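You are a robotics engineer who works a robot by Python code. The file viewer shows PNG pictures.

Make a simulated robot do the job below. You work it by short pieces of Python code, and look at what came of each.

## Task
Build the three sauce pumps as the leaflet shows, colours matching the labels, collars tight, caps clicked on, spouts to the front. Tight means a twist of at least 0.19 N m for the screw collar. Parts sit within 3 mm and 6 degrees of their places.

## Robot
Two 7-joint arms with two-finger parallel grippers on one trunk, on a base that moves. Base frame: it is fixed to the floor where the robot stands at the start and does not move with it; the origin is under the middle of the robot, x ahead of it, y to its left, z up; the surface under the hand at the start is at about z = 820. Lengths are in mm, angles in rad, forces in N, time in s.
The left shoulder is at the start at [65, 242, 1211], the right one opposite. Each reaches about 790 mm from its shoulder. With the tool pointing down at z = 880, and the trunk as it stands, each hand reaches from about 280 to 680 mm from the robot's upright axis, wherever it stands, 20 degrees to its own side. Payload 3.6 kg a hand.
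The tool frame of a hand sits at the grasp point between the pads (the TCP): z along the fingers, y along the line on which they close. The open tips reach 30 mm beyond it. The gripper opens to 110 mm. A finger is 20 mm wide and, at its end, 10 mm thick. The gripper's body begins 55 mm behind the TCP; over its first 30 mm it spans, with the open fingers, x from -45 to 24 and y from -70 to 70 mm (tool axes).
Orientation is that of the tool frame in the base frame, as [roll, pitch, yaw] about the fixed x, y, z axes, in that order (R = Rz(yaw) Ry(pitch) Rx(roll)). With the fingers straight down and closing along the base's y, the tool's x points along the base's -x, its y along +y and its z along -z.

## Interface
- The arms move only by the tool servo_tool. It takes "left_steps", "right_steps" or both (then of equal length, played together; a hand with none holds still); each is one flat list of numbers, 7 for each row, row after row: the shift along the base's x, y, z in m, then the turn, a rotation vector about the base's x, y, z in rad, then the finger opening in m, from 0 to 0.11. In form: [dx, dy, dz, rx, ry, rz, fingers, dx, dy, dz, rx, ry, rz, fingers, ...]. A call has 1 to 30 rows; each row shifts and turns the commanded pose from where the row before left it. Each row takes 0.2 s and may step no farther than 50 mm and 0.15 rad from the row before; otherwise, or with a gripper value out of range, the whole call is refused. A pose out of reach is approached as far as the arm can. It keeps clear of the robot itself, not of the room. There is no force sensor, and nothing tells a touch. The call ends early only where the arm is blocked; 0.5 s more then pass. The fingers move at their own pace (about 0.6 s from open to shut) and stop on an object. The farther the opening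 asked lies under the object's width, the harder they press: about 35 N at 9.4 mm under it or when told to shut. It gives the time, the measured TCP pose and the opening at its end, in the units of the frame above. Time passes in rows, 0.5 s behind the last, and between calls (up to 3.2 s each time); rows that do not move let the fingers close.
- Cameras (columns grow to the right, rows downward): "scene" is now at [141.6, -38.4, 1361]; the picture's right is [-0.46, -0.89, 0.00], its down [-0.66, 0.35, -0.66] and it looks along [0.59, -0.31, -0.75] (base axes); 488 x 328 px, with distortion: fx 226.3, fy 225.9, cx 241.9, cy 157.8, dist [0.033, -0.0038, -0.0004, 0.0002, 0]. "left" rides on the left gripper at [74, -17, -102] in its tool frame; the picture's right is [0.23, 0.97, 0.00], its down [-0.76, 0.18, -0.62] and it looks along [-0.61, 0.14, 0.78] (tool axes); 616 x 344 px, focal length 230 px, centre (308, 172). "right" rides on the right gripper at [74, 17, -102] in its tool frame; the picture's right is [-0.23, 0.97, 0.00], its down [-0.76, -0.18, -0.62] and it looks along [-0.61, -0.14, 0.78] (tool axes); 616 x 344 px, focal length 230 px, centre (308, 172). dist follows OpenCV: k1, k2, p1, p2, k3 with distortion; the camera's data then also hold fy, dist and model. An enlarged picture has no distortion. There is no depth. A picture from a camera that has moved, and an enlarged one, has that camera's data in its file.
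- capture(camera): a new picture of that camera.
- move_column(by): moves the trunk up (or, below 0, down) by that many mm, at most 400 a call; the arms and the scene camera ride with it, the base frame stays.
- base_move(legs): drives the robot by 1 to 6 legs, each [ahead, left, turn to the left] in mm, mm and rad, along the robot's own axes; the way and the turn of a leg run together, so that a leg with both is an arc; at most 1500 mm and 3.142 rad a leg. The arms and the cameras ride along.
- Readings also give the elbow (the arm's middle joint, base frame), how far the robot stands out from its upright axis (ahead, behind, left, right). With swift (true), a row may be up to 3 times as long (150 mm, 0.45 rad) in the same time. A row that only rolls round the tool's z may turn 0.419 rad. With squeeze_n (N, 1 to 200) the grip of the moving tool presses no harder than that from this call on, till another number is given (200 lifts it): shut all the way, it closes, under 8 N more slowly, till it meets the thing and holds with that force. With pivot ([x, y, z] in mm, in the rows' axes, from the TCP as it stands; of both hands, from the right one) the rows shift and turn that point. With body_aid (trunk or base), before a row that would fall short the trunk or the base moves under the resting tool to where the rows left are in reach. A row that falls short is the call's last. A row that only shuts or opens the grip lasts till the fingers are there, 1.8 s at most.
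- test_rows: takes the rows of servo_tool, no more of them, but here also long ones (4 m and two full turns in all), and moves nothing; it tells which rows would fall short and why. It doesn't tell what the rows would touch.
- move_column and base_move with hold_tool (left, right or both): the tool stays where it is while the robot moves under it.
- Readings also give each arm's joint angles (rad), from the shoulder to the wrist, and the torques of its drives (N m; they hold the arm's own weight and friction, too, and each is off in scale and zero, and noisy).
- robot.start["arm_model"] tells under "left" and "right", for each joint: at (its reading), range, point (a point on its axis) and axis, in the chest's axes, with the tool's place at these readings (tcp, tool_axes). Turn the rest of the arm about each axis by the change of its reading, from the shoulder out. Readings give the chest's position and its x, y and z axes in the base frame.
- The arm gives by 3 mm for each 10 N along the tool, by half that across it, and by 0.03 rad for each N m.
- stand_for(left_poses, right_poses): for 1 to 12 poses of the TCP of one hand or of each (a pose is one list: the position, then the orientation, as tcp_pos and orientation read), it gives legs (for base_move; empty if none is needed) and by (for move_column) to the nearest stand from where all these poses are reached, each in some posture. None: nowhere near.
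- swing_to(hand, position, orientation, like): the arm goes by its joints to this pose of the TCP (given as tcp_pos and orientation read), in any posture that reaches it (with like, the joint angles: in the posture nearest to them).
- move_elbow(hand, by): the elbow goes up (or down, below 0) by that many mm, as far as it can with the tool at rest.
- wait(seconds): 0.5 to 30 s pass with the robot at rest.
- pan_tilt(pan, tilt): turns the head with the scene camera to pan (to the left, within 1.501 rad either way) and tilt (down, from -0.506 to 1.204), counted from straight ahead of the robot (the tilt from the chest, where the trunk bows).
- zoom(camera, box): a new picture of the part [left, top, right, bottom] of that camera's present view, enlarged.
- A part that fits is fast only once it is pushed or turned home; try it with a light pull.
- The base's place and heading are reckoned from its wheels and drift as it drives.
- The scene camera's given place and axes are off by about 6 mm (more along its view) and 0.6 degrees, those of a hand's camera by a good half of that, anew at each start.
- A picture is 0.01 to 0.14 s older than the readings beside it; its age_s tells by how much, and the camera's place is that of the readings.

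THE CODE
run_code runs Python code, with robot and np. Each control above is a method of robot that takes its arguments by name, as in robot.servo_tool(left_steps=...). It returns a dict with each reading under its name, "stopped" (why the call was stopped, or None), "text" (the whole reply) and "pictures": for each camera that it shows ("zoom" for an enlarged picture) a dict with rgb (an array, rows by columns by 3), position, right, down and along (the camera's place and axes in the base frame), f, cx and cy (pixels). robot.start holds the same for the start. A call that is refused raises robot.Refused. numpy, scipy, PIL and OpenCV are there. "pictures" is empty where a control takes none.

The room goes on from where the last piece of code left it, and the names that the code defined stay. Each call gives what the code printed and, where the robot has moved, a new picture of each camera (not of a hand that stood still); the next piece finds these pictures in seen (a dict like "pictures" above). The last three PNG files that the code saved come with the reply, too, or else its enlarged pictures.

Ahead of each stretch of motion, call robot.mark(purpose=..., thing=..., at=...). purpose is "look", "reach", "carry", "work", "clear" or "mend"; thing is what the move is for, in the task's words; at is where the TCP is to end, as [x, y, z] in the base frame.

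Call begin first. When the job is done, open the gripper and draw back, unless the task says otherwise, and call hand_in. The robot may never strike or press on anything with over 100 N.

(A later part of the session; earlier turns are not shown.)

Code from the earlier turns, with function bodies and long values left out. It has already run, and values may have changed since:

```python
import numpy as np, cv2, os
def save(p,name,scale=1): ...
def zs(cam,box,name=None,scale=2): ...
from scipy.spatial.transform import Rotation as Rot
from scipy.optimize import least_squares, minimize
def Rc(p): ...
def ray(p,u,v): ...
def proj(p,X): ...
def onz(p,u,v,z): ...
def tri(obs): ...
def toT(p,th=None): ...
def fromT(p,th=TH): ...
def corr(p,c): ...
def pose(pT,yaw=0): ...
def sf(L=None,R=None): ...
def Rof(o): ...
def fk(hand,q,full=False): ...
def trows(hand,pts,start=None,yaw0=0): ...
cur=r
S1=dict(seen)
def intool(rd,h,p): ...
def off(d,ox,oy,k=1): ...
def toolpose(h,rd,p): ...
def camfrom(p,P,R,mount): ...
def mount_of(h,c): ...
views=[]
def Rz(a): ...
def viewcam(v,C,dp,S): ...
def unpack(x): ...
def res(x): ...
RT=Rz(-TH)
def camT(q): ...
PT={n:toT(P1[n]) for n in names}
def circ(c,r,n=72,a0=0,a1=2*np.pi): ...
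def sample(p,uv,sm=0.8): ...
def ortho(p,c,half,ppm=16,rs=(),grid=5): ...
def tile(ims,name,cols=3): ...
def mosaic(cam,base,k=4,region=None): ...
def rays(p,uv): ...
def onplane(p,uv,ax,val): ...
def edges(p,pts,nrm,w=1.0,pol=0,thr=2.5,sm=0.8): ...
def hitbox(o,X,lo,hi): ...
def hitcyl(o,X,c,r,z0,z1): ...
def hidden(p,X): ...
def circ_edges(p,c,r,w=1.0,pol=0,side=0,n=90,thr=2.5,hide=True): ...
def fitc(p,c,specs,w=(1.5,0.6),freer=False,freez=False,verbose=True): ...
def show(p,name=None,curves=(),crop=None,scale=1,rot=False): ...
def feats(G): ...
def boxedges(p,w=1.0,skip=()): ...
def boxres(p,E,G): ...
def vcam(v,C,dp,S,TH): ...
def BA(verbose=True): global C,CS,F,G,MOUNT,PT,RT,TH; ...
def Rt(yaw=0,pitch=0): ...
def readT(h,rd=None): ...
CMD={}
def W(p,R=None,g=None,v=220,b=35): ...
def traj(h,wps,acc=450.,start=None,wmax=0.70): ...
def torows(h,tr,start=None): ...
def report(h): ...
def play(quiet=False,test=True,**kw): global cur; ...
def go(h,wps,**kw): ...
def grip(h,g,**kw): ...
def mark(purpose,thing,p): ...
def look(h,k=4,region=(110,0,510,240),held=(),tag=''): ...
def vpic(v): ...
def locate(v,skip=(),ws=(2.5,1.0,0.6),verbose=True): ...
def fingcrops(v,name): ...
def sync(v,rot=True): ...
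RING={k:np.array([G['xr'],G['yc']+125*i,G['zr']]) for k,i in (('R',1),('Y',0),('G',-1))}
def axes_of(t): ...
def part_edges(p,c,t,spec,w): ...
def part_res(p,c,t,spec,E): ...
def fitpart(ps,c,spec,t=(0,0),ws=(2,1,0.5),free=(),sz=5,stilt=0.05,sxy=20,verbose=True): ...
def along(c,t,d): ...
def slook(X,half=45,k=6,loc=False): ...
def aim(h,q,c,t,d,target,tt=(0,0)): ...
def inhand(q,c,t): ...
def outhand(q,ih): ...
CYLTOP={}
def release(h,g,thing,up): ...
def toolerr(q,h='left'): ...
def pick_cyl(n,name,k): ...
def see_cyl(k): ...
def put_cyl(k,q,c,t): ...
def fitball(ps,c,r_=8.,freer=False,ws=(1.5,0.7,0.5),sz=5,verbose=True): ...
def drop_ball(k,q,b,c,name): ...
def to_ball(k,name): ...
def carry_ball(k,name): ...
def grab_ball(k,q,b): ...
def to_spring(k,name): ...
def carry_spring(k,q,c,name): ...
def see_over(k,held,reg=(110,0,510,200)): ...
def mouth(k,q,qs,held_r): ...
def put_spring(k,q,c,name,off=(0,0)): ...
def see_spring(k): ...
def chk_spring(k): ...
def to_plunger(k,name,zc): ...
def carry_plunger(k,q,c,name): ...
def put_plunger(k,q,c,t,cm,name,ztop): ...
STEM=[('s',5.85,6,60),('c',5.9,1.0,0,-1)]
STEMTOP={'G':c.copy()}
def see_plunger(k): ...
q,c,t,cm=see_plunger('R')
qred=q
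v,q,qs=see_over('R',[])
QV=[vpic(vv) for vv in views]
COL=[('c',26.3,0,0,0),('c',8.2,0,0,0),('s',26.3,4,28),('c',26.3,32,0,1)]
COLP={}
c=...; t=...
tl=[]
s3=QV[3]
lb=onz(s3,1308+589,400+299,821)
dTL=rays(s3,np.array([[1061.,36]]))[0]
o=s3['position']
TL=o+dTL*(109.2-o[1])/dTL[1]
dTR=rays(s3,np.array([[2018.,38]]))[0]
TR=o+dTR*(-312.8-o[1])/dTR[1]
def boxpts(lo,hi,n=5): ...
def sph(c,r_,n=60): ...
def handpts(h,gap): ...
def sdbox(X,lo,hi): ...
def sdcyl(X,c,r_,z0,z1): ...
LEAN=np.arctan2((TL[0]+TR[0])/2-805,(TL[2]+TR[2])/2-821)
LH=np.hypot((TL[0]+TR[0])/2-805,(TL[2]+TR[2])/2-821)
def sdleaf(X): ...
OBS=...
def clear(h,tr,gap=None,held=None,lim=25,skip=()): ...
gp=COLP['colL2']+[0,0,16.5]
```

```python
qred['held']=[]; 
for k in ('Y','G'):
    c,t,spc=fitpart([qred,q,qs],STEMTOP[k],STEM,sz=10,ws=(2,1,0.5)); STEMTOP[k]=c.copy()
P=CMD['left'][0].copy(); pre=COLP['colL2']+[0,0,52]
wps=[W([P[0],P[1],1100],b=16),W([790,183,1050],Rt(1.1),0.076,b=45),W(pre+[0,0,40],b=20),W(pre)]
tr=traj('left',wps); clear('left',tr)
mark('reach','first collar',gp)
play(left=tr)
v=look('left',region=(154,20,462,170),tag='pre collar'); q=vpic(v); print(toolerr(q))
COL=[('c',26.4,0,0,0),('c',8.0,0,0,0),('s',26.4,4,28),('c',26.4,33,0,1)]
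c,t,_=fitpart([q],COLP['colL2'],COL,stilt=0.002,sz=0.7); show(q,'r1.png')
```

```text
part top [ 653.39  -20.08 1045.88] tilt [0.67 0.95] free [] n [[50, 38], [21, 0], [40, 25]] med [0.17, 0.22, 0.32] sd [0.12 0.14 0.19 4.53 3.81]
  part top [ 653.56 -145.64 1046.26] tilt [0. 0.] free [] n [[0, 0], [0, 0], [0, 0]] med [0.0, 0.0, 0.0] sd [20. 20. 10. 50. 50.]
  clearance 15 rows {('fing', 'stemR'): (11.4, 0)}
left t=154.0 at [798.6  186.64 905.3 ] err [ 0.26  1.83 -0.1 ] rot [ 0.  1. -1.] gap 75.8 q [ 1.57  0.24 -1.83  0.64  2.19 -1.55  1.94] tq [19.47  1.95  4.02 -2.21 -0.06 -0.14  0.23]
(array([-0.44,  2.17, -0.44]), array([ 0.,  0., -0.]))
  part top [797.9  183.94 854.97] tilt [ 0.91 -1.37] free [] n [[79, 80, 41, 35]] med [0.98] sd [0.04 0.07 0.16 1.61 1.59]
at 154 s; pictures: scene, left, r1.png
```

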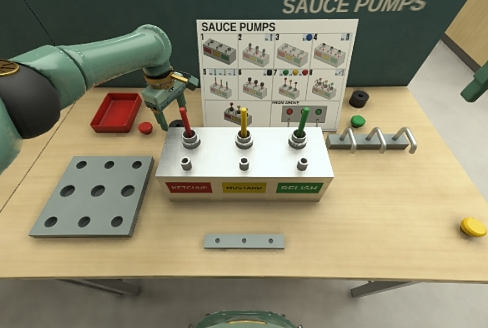

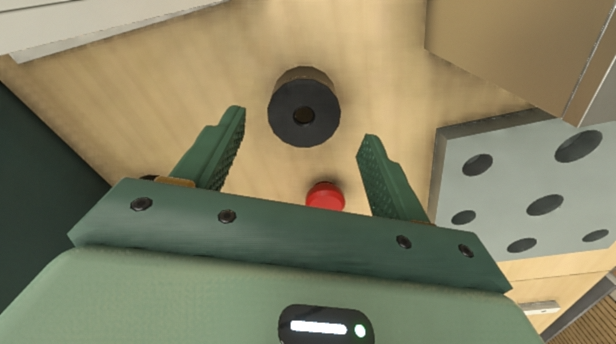

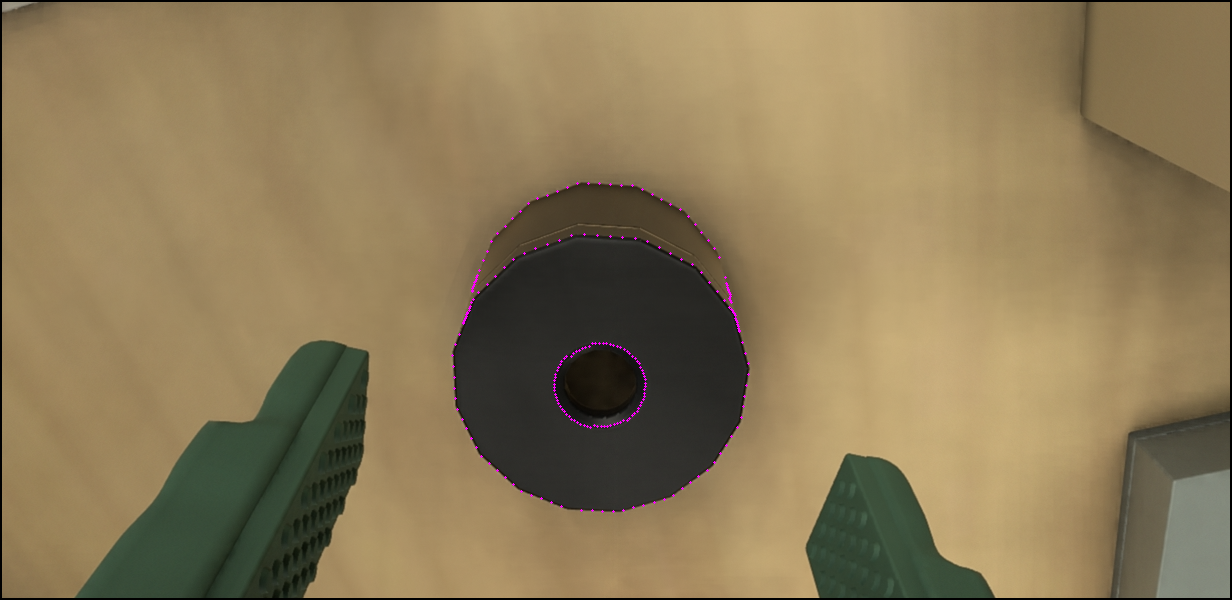

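```python
c,t,spc=fitpart([q],COLP['colL2'],COL,stilt=0.002,sz=0.3,free=[(0,1),(1,1),(2,1),(3,1),(3,2)])
COL=[tuple(x) for x in spc]; print(COL)
g=CMD['left'][0]+(c+[0,0,16.5]-q['tool'][0]); print(g)
go('left',[W(g,v=70)],quiet=True); grip('left',0.0); assert 49<cur['left_finger_gap']<55
T=np.r_[STEMTOP['Y'][:2],1046.3]
wps=[W(g+[0,0,60],b=25),W([775,170,1125],b=50),W(T+[6,8,72],b=8),W(T+[0,0,62])]
tr=traj('left',wps); HC=np.r_[circ([0,0,16.5],27,16),circ([0,0,49.5],27,16),[[0,0,49.5]]]; clear('left',tr,gap=53,held=HC,skip=('table',))
mark('carry','first collar onto the mustard pump',CYLTOP['Y']+[0,0,24])
play(left=tr)
v=look('left',region=(60,0,560,200),held=[(28,14,52)],tag='collar over Y'); v['occ']=[(RING[j],22,955,975) for j in RING]+[(RING[j],7,955,1047) for j in RING]; q=locate(v,skip=['ri','ro']); q['held']=[]; q['occ']=[]
vs=slook([640,-21,1010],(100,75)); vs['occ']=v['occ']; qs=locate(vs,skip=['ri','ro']); qs['occ']=[]
c,t,_=fitpart([q,qs],q['tool'][0]-[0,0,16.5],COL,stilt=0.02,sz=2); print(toolerr(q))
for k in RING:
    cs,ts,_=fitpart([q,qs],STEMTOP[k],STEM,sz=1,ws=(1.5,1,0.5)); print(k,cs)
show(q,'r1.png',scale=0.85); show(qs,'r2.png',scale=1.3)
```

```text
part top [798.11 184.64 853.4 ] tilt [ 0.05 -0.16] free [26.71  8.31 26.57 26.88 31.46] n [[79, 68, 42, 37]] med [0.43] sd [0.05 0.14 0.3  1.9  1.62]
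[('c', np.float64(26.71267021220653), 0, 0, 0), ('c', np.float64(8.309405504204568), 0, 0, 0), ('s', np.float64(26.569346914515194), 4, 28), ('c', np.float64(26.88013417860345), np.float64(31.45954473107207), 0, 1)]
[798.55 182.47 870.34]
left t=156.4 at [799.07 184.01 868.3 ] err [ 0.52  1.54 -2.04] rot [ 1.  2. -1.] gap 52.4 q [ 1.49  0.17 -1.81  0.48  2.16 -1.51  1.85] tq [18.94  1.87  3.4  -2.29 -0.02 -0.25  0.17]
  clearance 14 rows {('body', 'leaf'): (24.3, 0), ('held', 'stemY'): (11.8, 13)}
left t=159.6 at [ 652.44  -19.48 1108.2 ] err [-0.95  0.6  -0.1 ] rot [ 3. -3. -5.] gap 52.4 q [ 2.11  0.14 -1.87  1.4   2.54 -1.71  2.78] tq [15.4   3.39  6.66 -3.96 -0.01 -0.26  0.12]
  located: dp [ 0.01 -0.51  0.59] [-0.19  0.11  0.49] n 87 med 0.14 tool [ 652.46  -20.02 1107.92]
  located: dp [-0.14  0.53 -0.17] [-0.27  0.05  0.15] n 453 med 0.07 tool 
  part top [ 652.67  -19.86 1091.91] tilt [-0.29 -4.19] free [] n [[56, 67, 25, 31], [23, 44, 20, 9]] med [0.31, 0.25] sd [0.03 0.05 0.07 2.44 2.12]
(array([-0.93,  0.05, -0.38]), array([ 0., -0., -0.]))
  part top [ 654.23  104.34 1046.16] tilt [ 1.06 -0.65] free [] n [[26, 0], [50, 26]] med [0.1, 0.14] sd [0.42 0.22 0.36 5.82 8.77]
R [ 654.23  104.34 1046.16]
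  part top [ 653.77  -20.05 1045.88] tilt [0.32 5.99] free [] n [[1, 0], [39, 0]] med [0.04, 0.36] sd [ 1.36  0.29  1.    7.26 49.39]
Y [ 653.77  -20.05 1045.88]
  part top [ 653.75 -145.52 1046.31] tilt [-2.6  -4.09] free [] n [[0, 0], [49, 24]] med [0.0, 0.11] sd [ 1.21  0.45  0.97 16.07 44.48]
G [ 653.75 -145.52 1046.31]
at 160 s; pictures: scene, left, r1.png, r2.png
```

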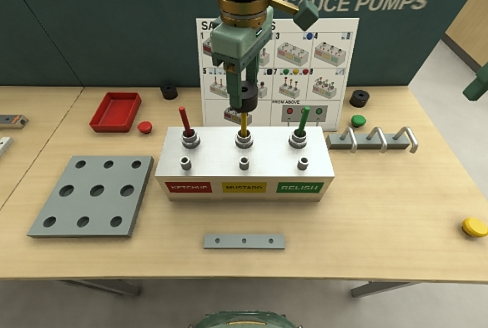

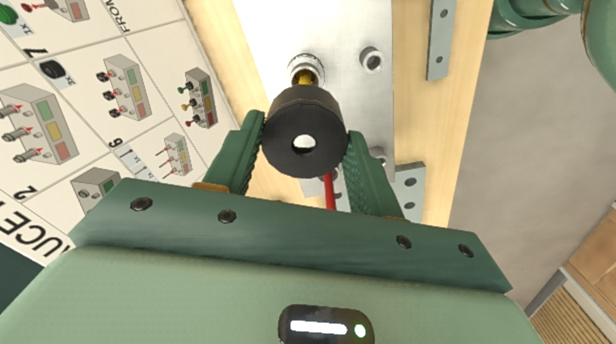

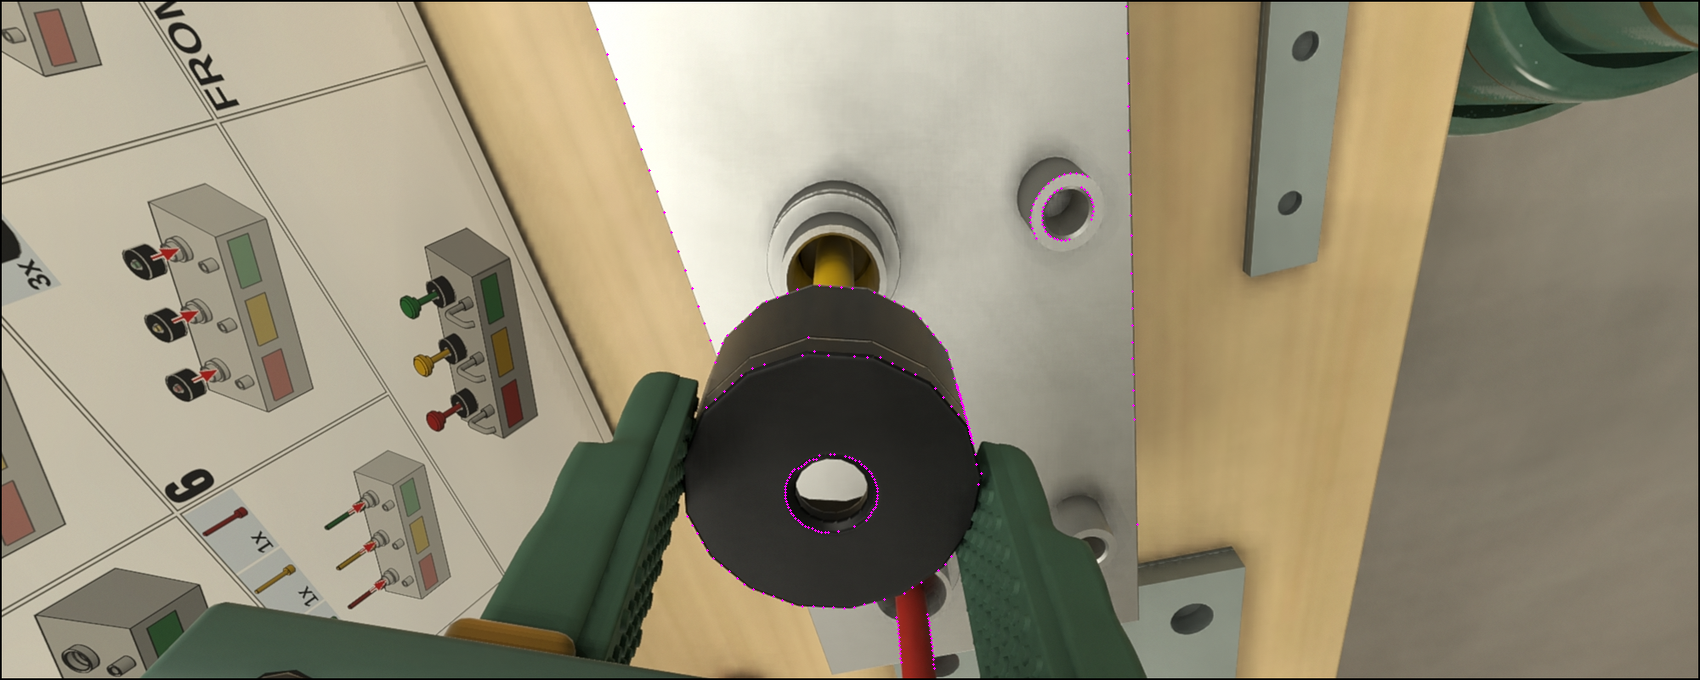

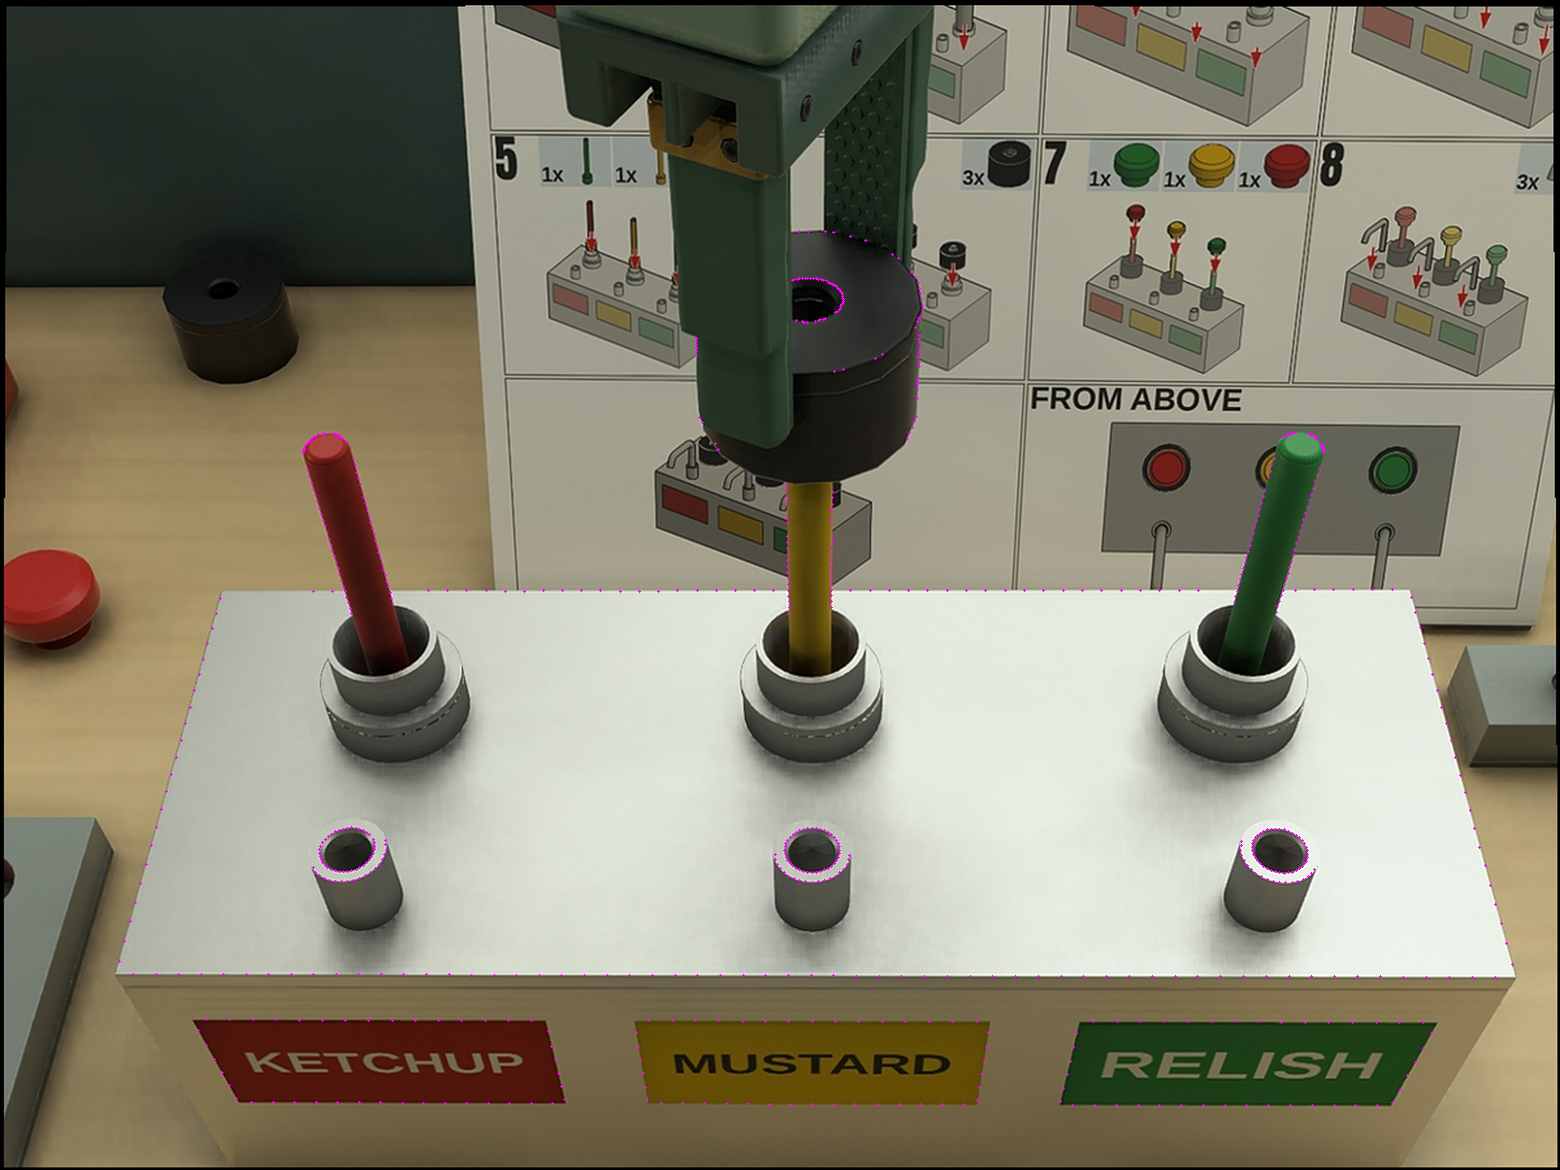

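```python
IHC=inhand(q,c,t); print(IHC)
tgt=np.array([653.5,-20.1,1046.3])
P,R=aim('left',q,c,t*0.5,3,tgt)
go('left',[W(P+[0,0,20],R,v=60,b=3),W(P+[0,0,5],v=45,b=2),W(P+[0,0,-14],v=22)])
v=look('left',region=(154,0,616,200),held=[(28,14,52)],tag='collar on stem'); v['occ']=[(RING[j],22,955,975) for j in RING]+[(RING[j],7,955,1047) for j in RING]; q=locate(v,skip=['ri','ro']); q['held']=[]; q['occ']=[]
c,t=outhand(q,IHC); print(c,t*1000)
show(q,'r1.png',scale=0.85)
```

```text
(array([-0.19, -0.07, 16.02]), array([-0.,  0., -1.]))
left t=161.8 at [ 653.57  -20.09 1050.5 ] err [-0.69  0.24 -1.19] rot [ 3. -5. -5.] gap 52.4 q [ 2.01  0.14 -1.91  1.43  2.4  -1.6   2.77] tq [16.54  3.53  6.24 -3.47 -0.12 -0.11  0.22]
  located: dp [0.41 0.75 0.4 ] [-0.31 -0.46 -1.1 ] n 89 med 0.24 tool [ 653.72  -18.68 1050.55]
[ 653.92  -18.51 1034.53] [-0.23 -4.02]
at 162 s; pictures: scene, left, r1.png
```

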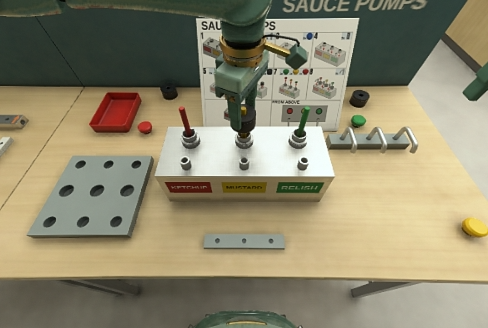

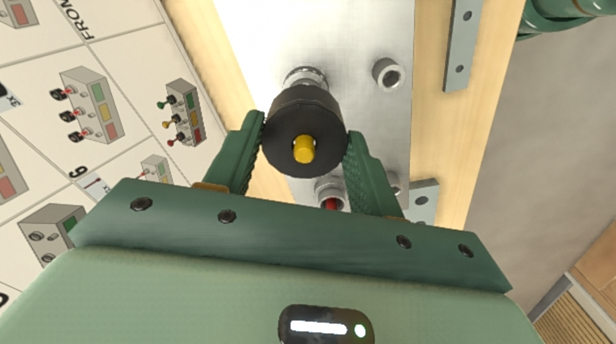

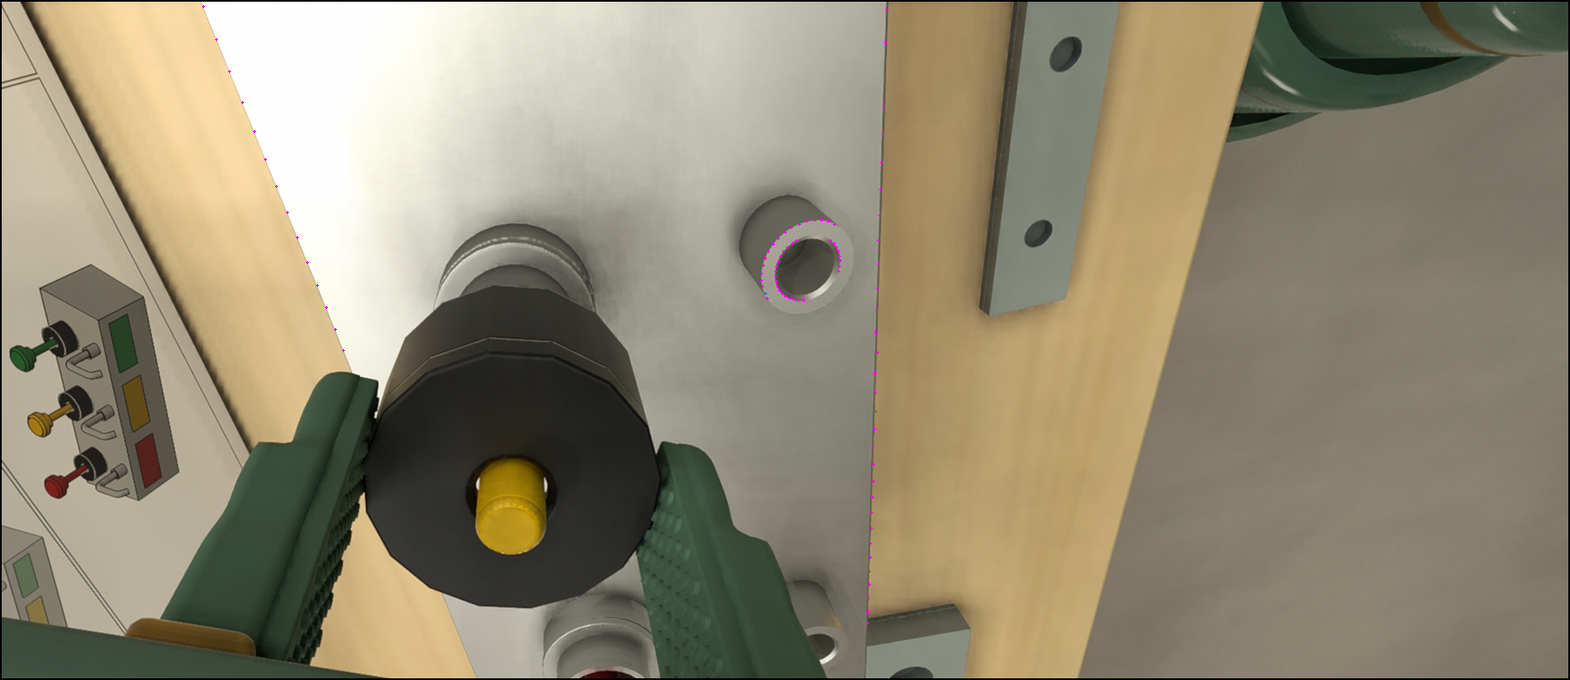

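```python
vs=slook([640,-21,1000],(100,70)); vs['occ']=v['occ']; qs=locate(vs,skip=['ri','ro']); qs['occ']=[]
cs,ts,_=fitpart([qs],c,COL,stilt=0.003,sz=0.3)
q['held']=[(28,14,50)]; q['dots']=[]
cf,_,_=fitpart([q],[653.65,-20.45,958.4],[('c',20.9,0,0,1),('c',20.94,15.3,0,1)],stilt=0.001,sz=0.2)
print('collar rel flange (hand cam)',c-cf,'scene collar',cs-[653.65,-20.45,0])
cst,_,_=fitpart([q|dict(held=[])],[c[0],c[1],1046.3],[('s',5.85,2,8),('c',5.9,1.0,0,-1)],stilt=0.005,sz=0.3); print('stem',cst-c)
tile([show(q,crop=(400,230,820,700),scale=1.8),show(qs,crop=(450,250,800,720),scale=1.8)],'r1.png')
```

```text
located: dp [-0.11  0.43 -0.18] [-0.05  0.16  0.22] n 421 med 0.06 tool 
  part top [ 653.91  -18.55 1034.59] tilt [-0.57  0.27] free [] n [[25, 33, 17, 8]] med [0.32] sd [0.35 0.11 0.29 2.84 2.85]
  part top [653.87 -20.36 958.39] tilt [-0.11 -0.04] free [] n [[31, 16]] med [0.27] sd [0.08 0.08 0.2  0.99 1.  ]
collar rel flange (hand cam) [ 0.05  1.85 76.14] scene collar [   0.26    1.9  1034.59]
  part top [ 653.64  -19.34 1046.75] tilt [-0.16  0.5 ] free [] n [[50, 38]] med [0.91] sd [0.07 0.21 0.29 4.98 4.91]
stem [-0.28 -0.83 12.21]
at 162 s; pictures: r1.png
```

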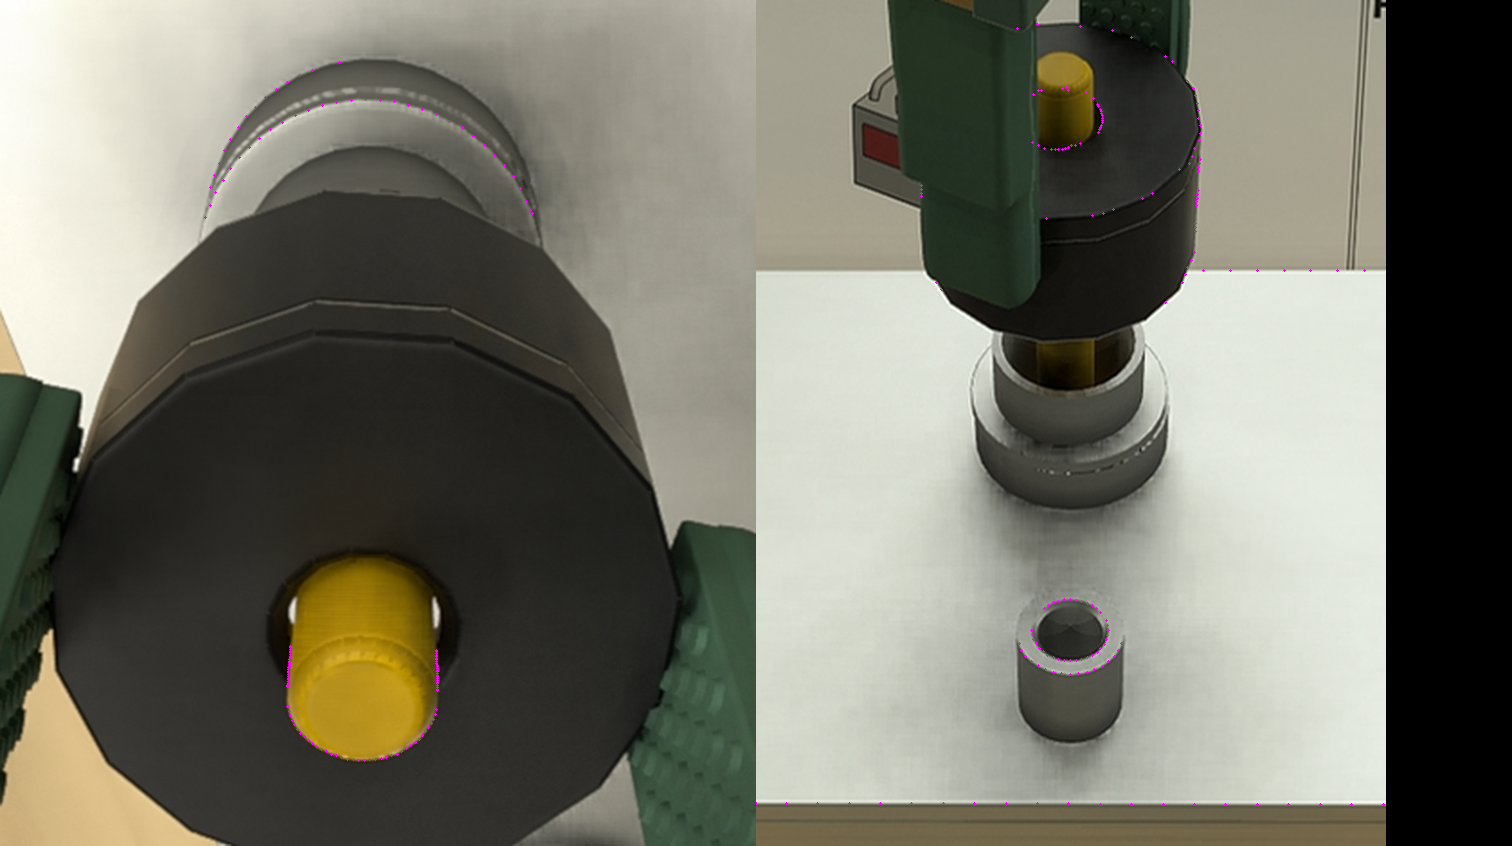

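```python
def see_collar(h,k,ih,name='r1.png',verbose=True):
    vs=slook(RING[k]*[1,0.6,1]+[-15,0,30],(100,60)); vs['occ']=[(RING[j],28,943,1000) for j in RING]+[(RING[j],7,955,1047) for j in RING]; qs=locate(vs,skip=['ri','ro'],verbose=False); qs['occ']=[]; qs['dots']=[]
    P,R=readT(h); c0=P+R.apply(ih[0]); qs['tool']=(P,R.as_matrix(),cur[h+'_finger_gap'])
    cs,ts,_=fitpart([qs],c0,COL,stilt=0.005,sz=0.7,verbose=verbose)
    u=proj(qs,cs-[0,0,18])[0]; show(qs,name,crop=(u[0]-170,u[1]-200,u[0]+170,u[1]+170),scale=2.2)
    print('  collar',cs-RING[k]*[1,1,0],'by reading',c0-RING[k]*[1,1,0]); return cs,ts,qs
P,R=aim('left',q,c,t,20,np.array([653.45,-20.6,975]))
go('left',[W(P+[0,0,15],R,v=60,b=3),W(P,v=40)])
cs,ts,qs=see_collar('left','Y',IHC)
```

```text
left t=163.3 at [ 653.07  -22.47 1010.5 ] err [-0.78 -0.06 -1.66] rot [ 3. -0. -2.] gap 52.4 q [ 1.94  0.13 -1.93  1.42  2.32 -1.54  2.76] tq [17.15  2.89  6.7  -3.21 -0.13 -0.13  0.22]
  part top [653.98 -21.24 994.57] tilt [-1.7   0.16] free [] n [[17, 16, 25, 15]] med [0.23] sd [0.65 0.12 0.68 4.47 4.89]
  collar [  0.72  -0.47 994.57] by reading [ -0.14  -1.52 994.48]
at 163 s; pictures: scene, left, r1.png
```

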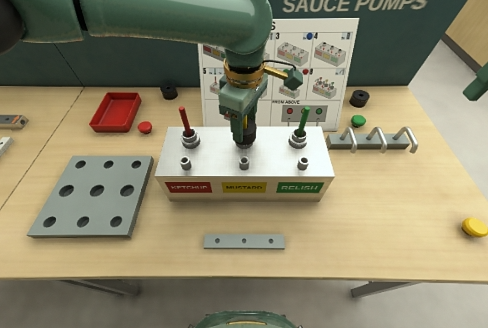

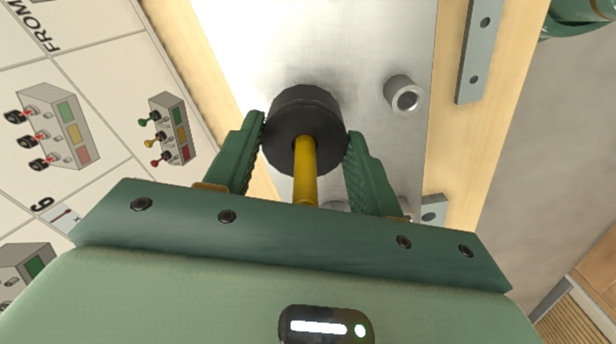

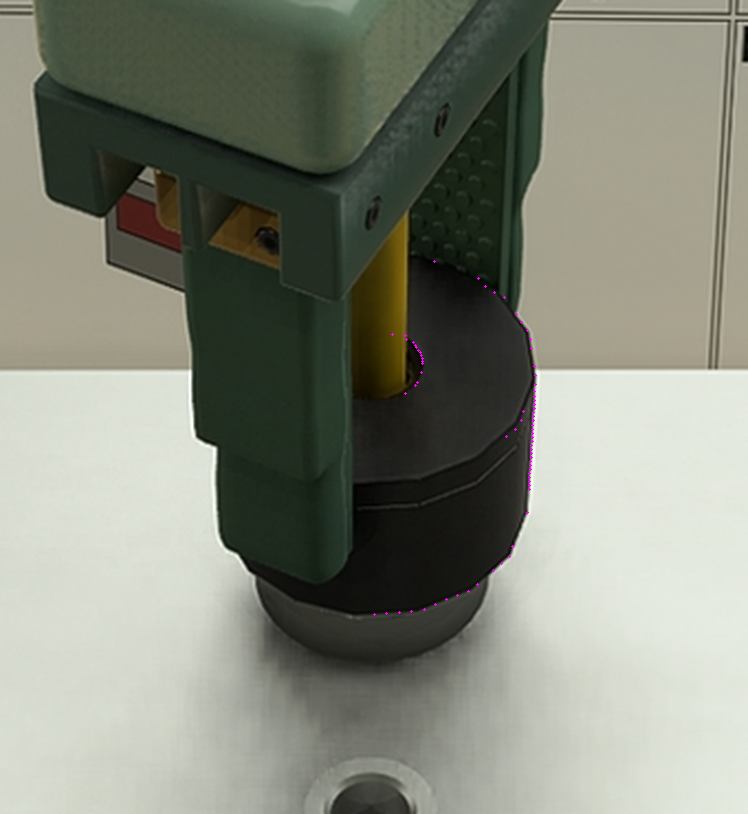

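```python
P=CMD['left'][0].copy()
go('left',[W(P+[-0.3,0.4,-14],v=18)])
cs,ts,qs=see_collar('left','Y',IHC)
```

```text
left t=164.5 at [ 653.69  -20.36 1001.8 ] err [0.14 1.66 3.64] rot [ 3. -0. -2.] gap 52.4 q [ 1.92  0.12 -1.94  1.42  2.31 -1.53  2.75] tq [10.56  1.15  3.47 -2.77 -0.16  0.18  0.13]
  part top [654.34 -21.02 985.92] tilt [-2.6   1.46] free [] n [[14, 21, 21, 10]] med [0.34] sd [0.67 0.13 0.68 4.48 4.78]
  collar [  1.08  -0.25 985.92] by reading [  0.48   0.59 985.78]
at 165 s; pictures: scene, left, r1.png
```

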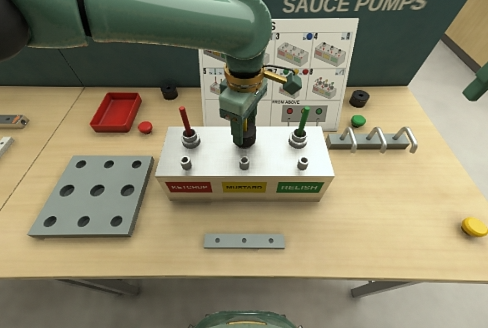

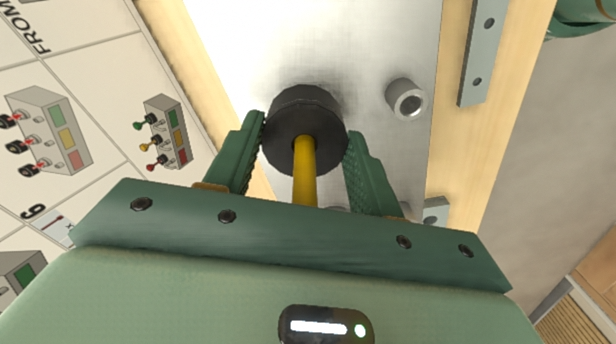

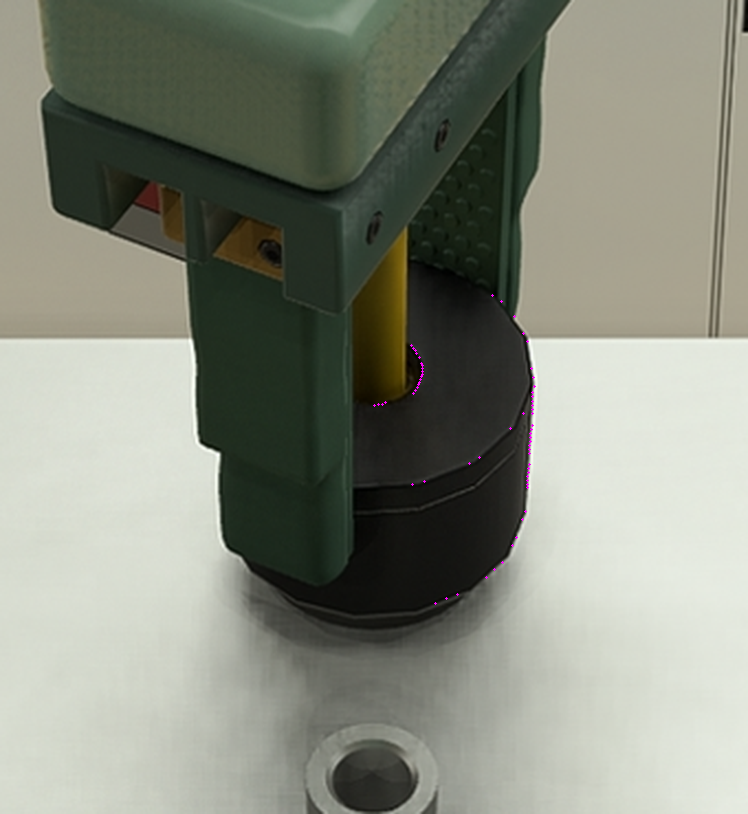

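```python
def rolltraj(h,ang,step=0.33,ease=True):
    P,R,g=CMD[h]; n=int(np.ceil(abs(ang)/step))+(1 if ease else 0); w=np.ones(n)
    if ease and n>2: w[0]=w[-1]=0.5
    a=np.cumsum(w)/w.sum()*ang
    return [[P.copy(),R*Rot.from_rotvec([0,0,x]),g] for x in a]   # tool z points down: + is clockwise from above
def twist(h):
    P,R=readT(h); e=(CMD[h][1].inv()*R).as_rotvec()
    print('  lag %.3f rad'%(-e[2]),'tq7',cur[h+'_joint torques'][6],'q7',cur[h+'_joint angles'][6],'z',P[2],'dz %.1f'%(P[2]-CMD[h][0][2]),'gap',cur[h+'_finger_gap'])
print((CMD['left'][1]*Rt(1.1).inv()).as_rotvec()*1000)
tr=rolltraj('left',4.24); clear('left',tr,gap=53,skip=('stemY',),lim=30)
p0=robot.zoom(camera='left',box=[256,80,359,180])['pictures']['zoom']
mark('work','screw the mustard collar tight',CMD['left'][0])
play(left=tr,squeeze_n=18); twist('left')
p1=robot.zoom(camera='left',box=[256,80,359,180])['pictures']['zoom']
tile([p0['rgb'],p1['rgb']],'r2.png')
cs,ts,qs=see_collar('left','Y',IHC)
```

```text
[ 0.37  6.11 -0.  ]
  clearance 14 rows {('fing', 'box'): (24.9, 0), ('fing', 'sockY'): (20.8, 7)}
left t=167.7 at [ 654.1  -20.3 1000.9] err [0.54 1.72 2.74] rot [ 4. -3. -2.] gap 52.7 q [ 1.41  0.13 -1.24  1.42  2.07 -2.28 -1.11] tq [12.76 -0.27  4.25  0.09  0.3  -0.14  0.12]
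  lag -0.002 rad tq7 0.12 q7 -1.115 z 1000.9 dz 2.7 gap 52.7
  part top [653.64 -20.78 984.97] tilt [1.55 2.45] free [] n [[24, 54, 6, 18]] med [0.23] sd [0.58 0.1  0.63 4.24 4.6 ]
  collar [  0.38  -0.01 984.97] by reading [  0.6    0.61 984.88]
at 168 s; pictures: scene, left, r2.png, r1.png
```

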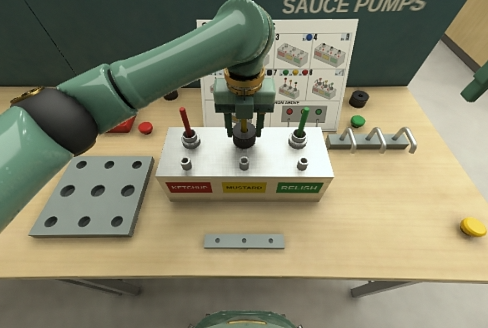

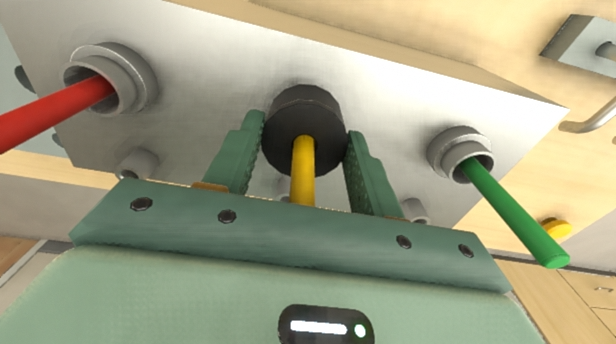

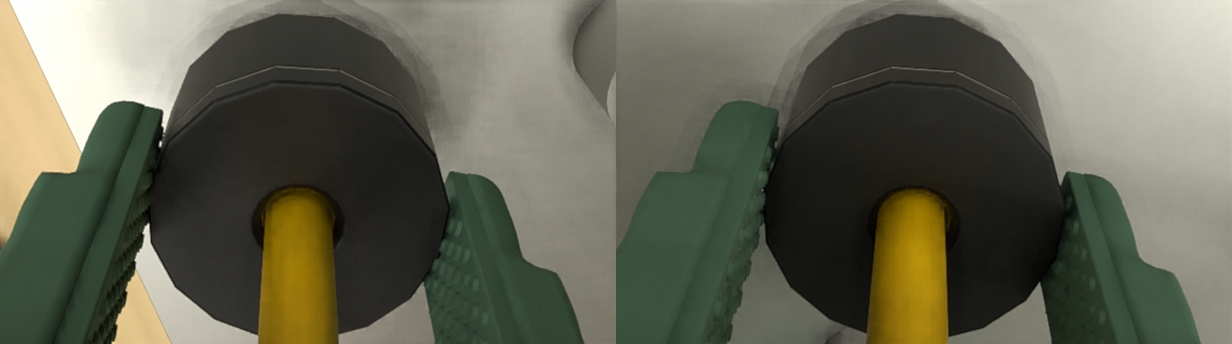

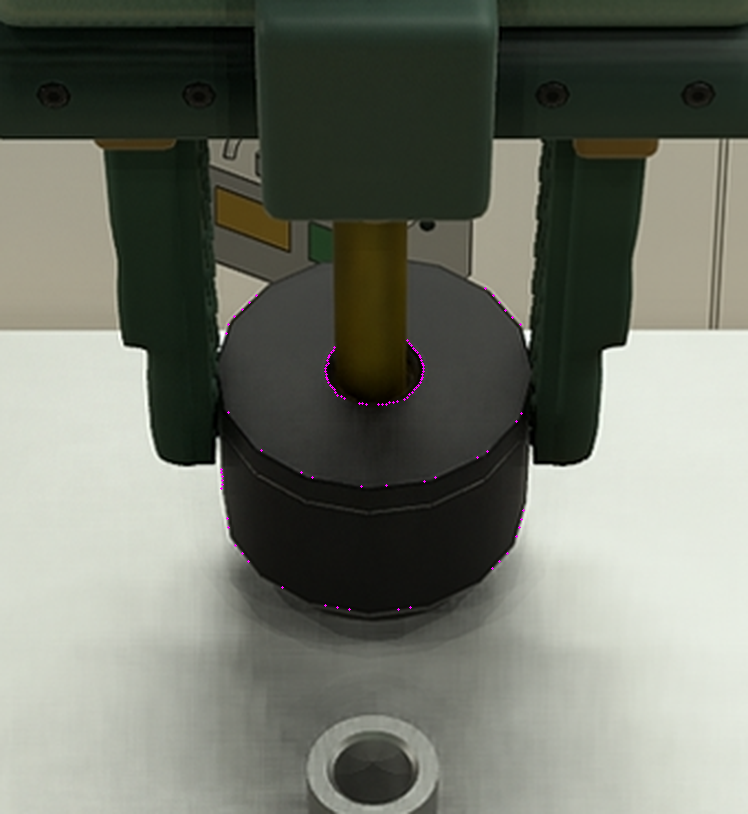

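```python
def collar_z(h,k):
    v=look(h,k=2,region=(0,0,616,172),held=[(28,14,52)],tag='collar z'); v['occ']=[(RING[j],22,955,975) for j in RING]+[(RING[j],7,955,1047) for j in RING]
    q=locate(v,skip=['ri','ro'],verbose=False); q['held']=[]; q['occ']=[]
    return v,q
play(left=rolltraj('left',0.9,0.3)); twist('left')
p1=robot.zoom(camera='left',box=[256,80,359,180])['pictures']['zoom']
if abs(cur['left_joint torques'][6]-0.15)<0.15:
    play(left=rolltraj('left',0.8,0.3)); twist('left')
p2=robot.zoom(camera='left',box=[256,80,359,180])['pictures']['zoom']
tile([p1['rgb'],p2['rgb']],'r2.png')
cs,ts,qs=see_collar('left','Y',IHC)
```

```text
left t=168.8 at [ 653.9  -20.6 1000.5] err [0.35 1.42 2.34] rot [ 5. -4.  3.] gap 52.7 q [ 1.32  0.09 -1.1   1.42  2.07 -2.48 -1.92] tq [12.84 -0.42  4.16 -0.01  0.42  0.07  0.12]
  lag 0.003 rad tq7 0.12 q7 -1.918 z 1000.5 dz 2.3 gap 52.7
left t=169.9 at [653.36 -22.13 998.7 ] err [-0.19 -0.11  0.54] rot [ 6. -5. -2.] gap 52.7 q [ 1.26  0.06 -1.02  1.42  2.08 -2.6  -2.66] tq [12.98 -0.95  4.96  0.94  0.15 -0.14  0.09]
  lag -0.002 rad tq7 0.09 q7 -2.656 z 998.7 dz 0.5 gap 52.7
  part top [654.03 -20.92 982.99] tilt [0.4  0.05] free [] n [[8, 0, 27, 19]] med [0.31] sd [0.59 0.13 0.67 4.59 4.94]
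  collar [  0.77  -0.15 982.99] by reading [  0.18  -1.09 982.68]
at 170 s; pictures: scene, left, r2.png, r1.png
```

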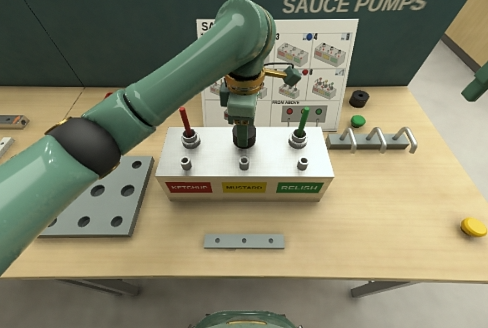

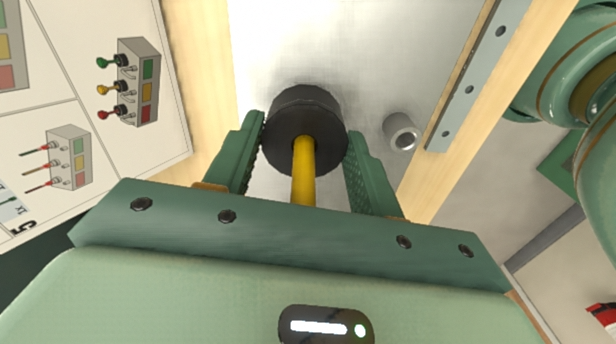

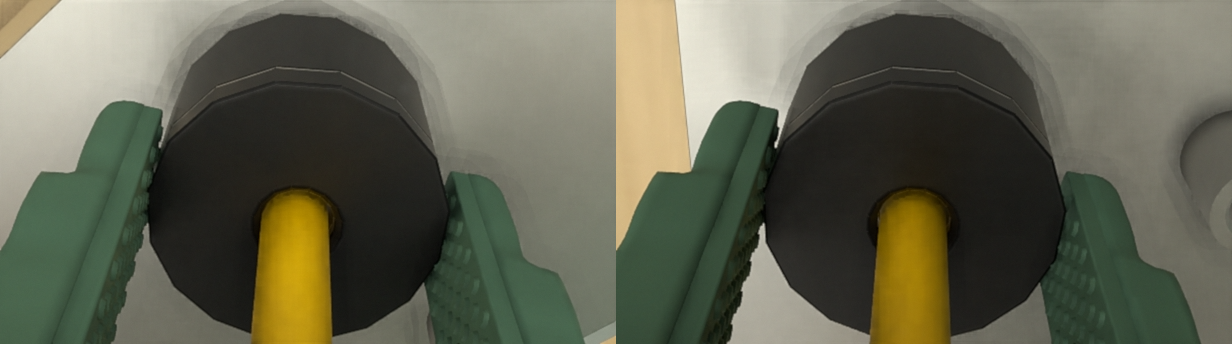

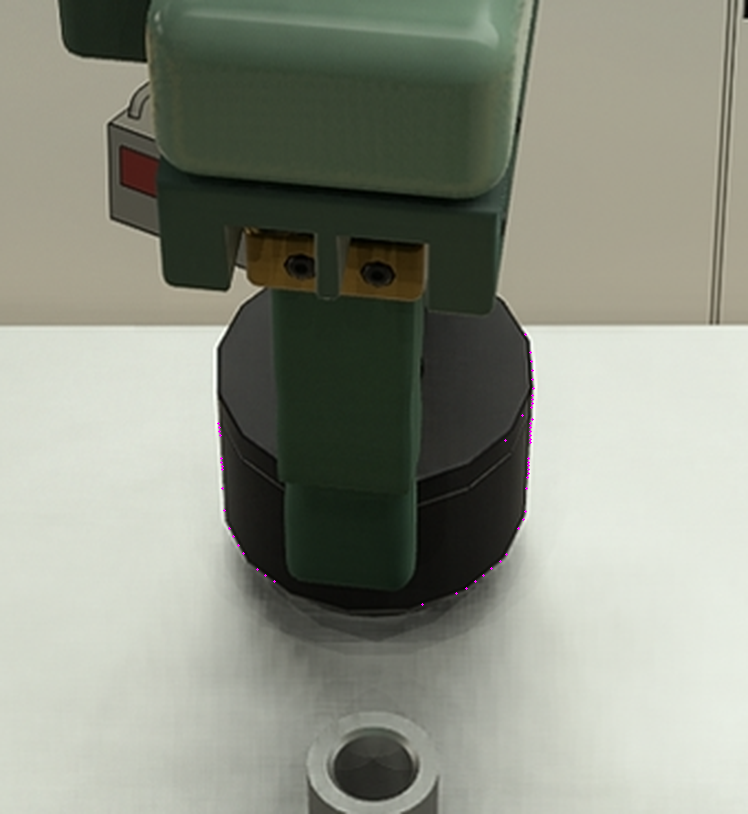

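```python
v=look('left',k=2,region=(300,0,616,300),tag='trunk'); q=vpic(v); print(q['position'])
cv=[]
for x in (220,260,300,340,388): cv.append(np.array([[x,-21,z] for z in np.linspace(400,1200,20)]))
for z in (500,600,700,820,900,1000,1100): cv.append(np.array([[x,-21,z] for x in np.linspace(160,400,20)]))
show(q,'r1.png',curves=cv,scale=2)
```

```text
[ 658.57  -97.3  1103.03]
at 170 s; pictures: r1.png
```

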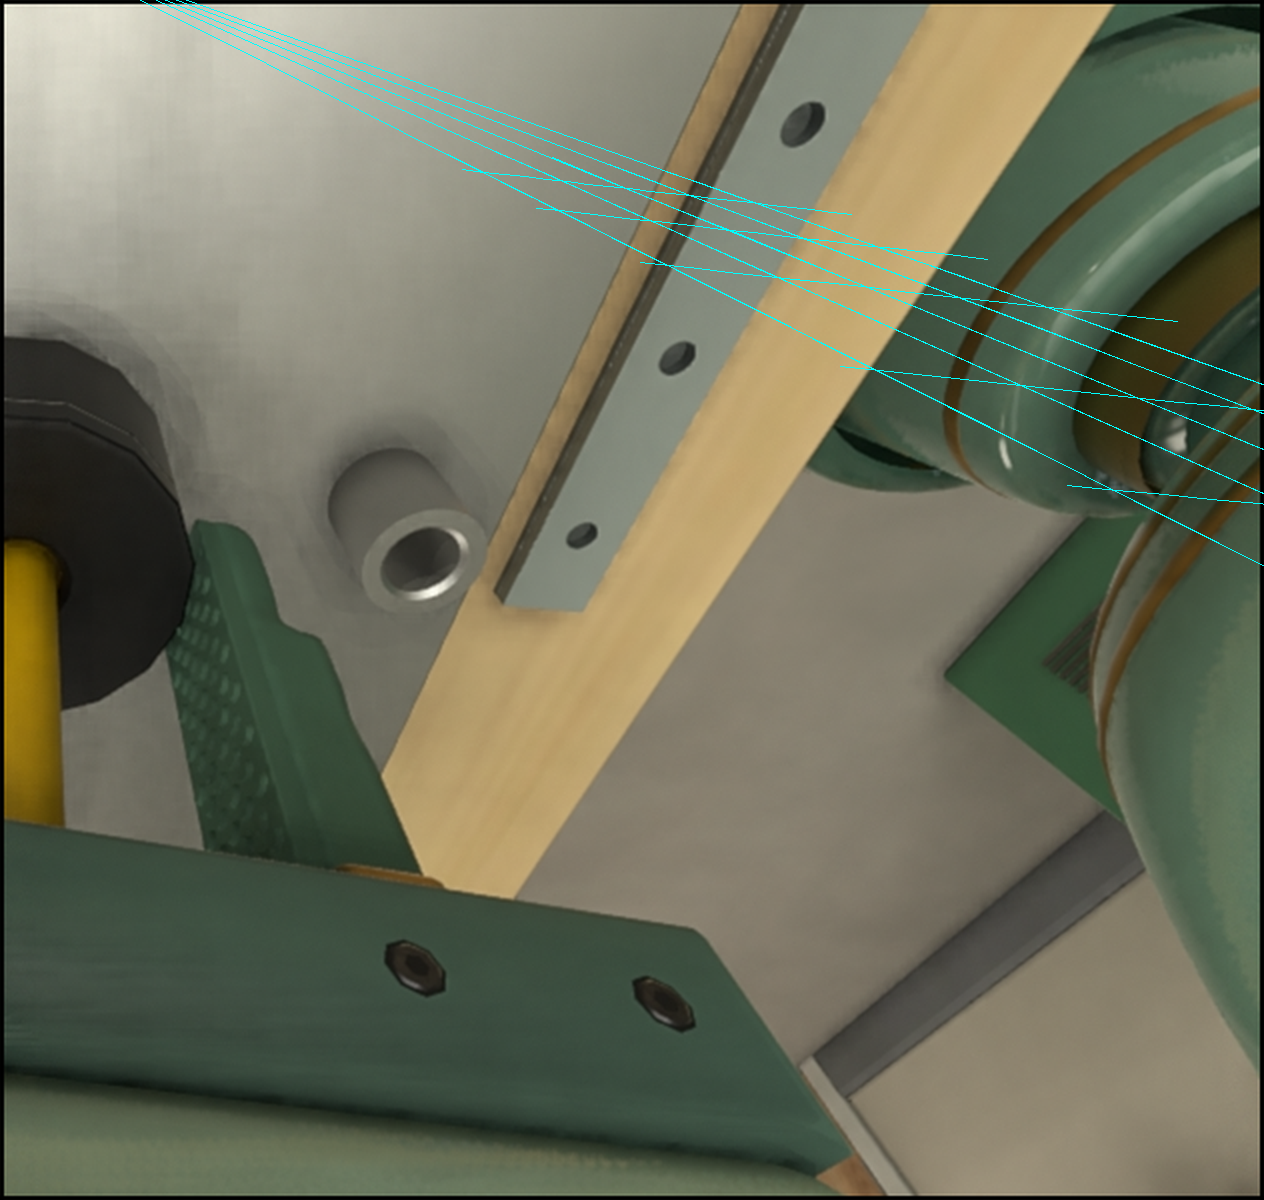

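```python
bx=RT@np.r_[cur['robot x, y, heading'][:2],0]; print(bx,RT@cur['chest position'],cur['chest axes'],cur['trunk travel left (down, up)'])
for uv in [(880,455),(975,485),(1030,505),(1100,517),(850,485),(900,492),(1095,680),(1130,830),(1200,980),(1150,490)]:
    d=rays(q,np.array([uv])/2.)[0]; o=q['position']; tt=((bx-o)[:2]@d[:2])/(d[:2]@d[:2]); X=o+tt*d
    print(uv,'r',np.linalg.norm((X-bx)[:2]).round(0),'z',X[2].round(0))
pts=np.array([(975,480),(953,430),(955,370),(985,300),(1050,220),(1130,155),(1255,95)])/2.
def rs(x): return np.linalg.norm(onplane(q,pts,2,x[0])[:,:2]-bx[:2]-[x[2],0],axis=1)-x[1]
print(least_squares(lambda x:rs([x[0],x[1],0]),[750,120]).x, least_squares(rs,[750,120,0]).x)
```

```text
[157.57 -25.43   0.  ] [ 201.97  -26.02 1212.8 ] [[0.913, -0.3882, -0.1254], [0.3913, 0.9203, 0.0001], [0.1153, -0.0491, 0.9921]] [-327.0, 437.0]
(880, 455) r 99.0 z 647.0
(975, 485) r 90.0 z 697.0
(1030, 505) r 86.0 z 723.0
(1100, 517) r 77.0 z 748.0
(850, 485) r 117.0 z 652.0
(900, 492) r 108.0 z 674.0
(1095, 680) r 126.0 z 811.0
(1130, 830) r 159.0 z 871.0
(1200, 980) r 179.0 z 926.0
(1150, 490) r 61.0 z 751.0
[695.74  85.85] [697.57  85.09   2.73]
at 170 s; pictures: none, as the robot has not moved
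```

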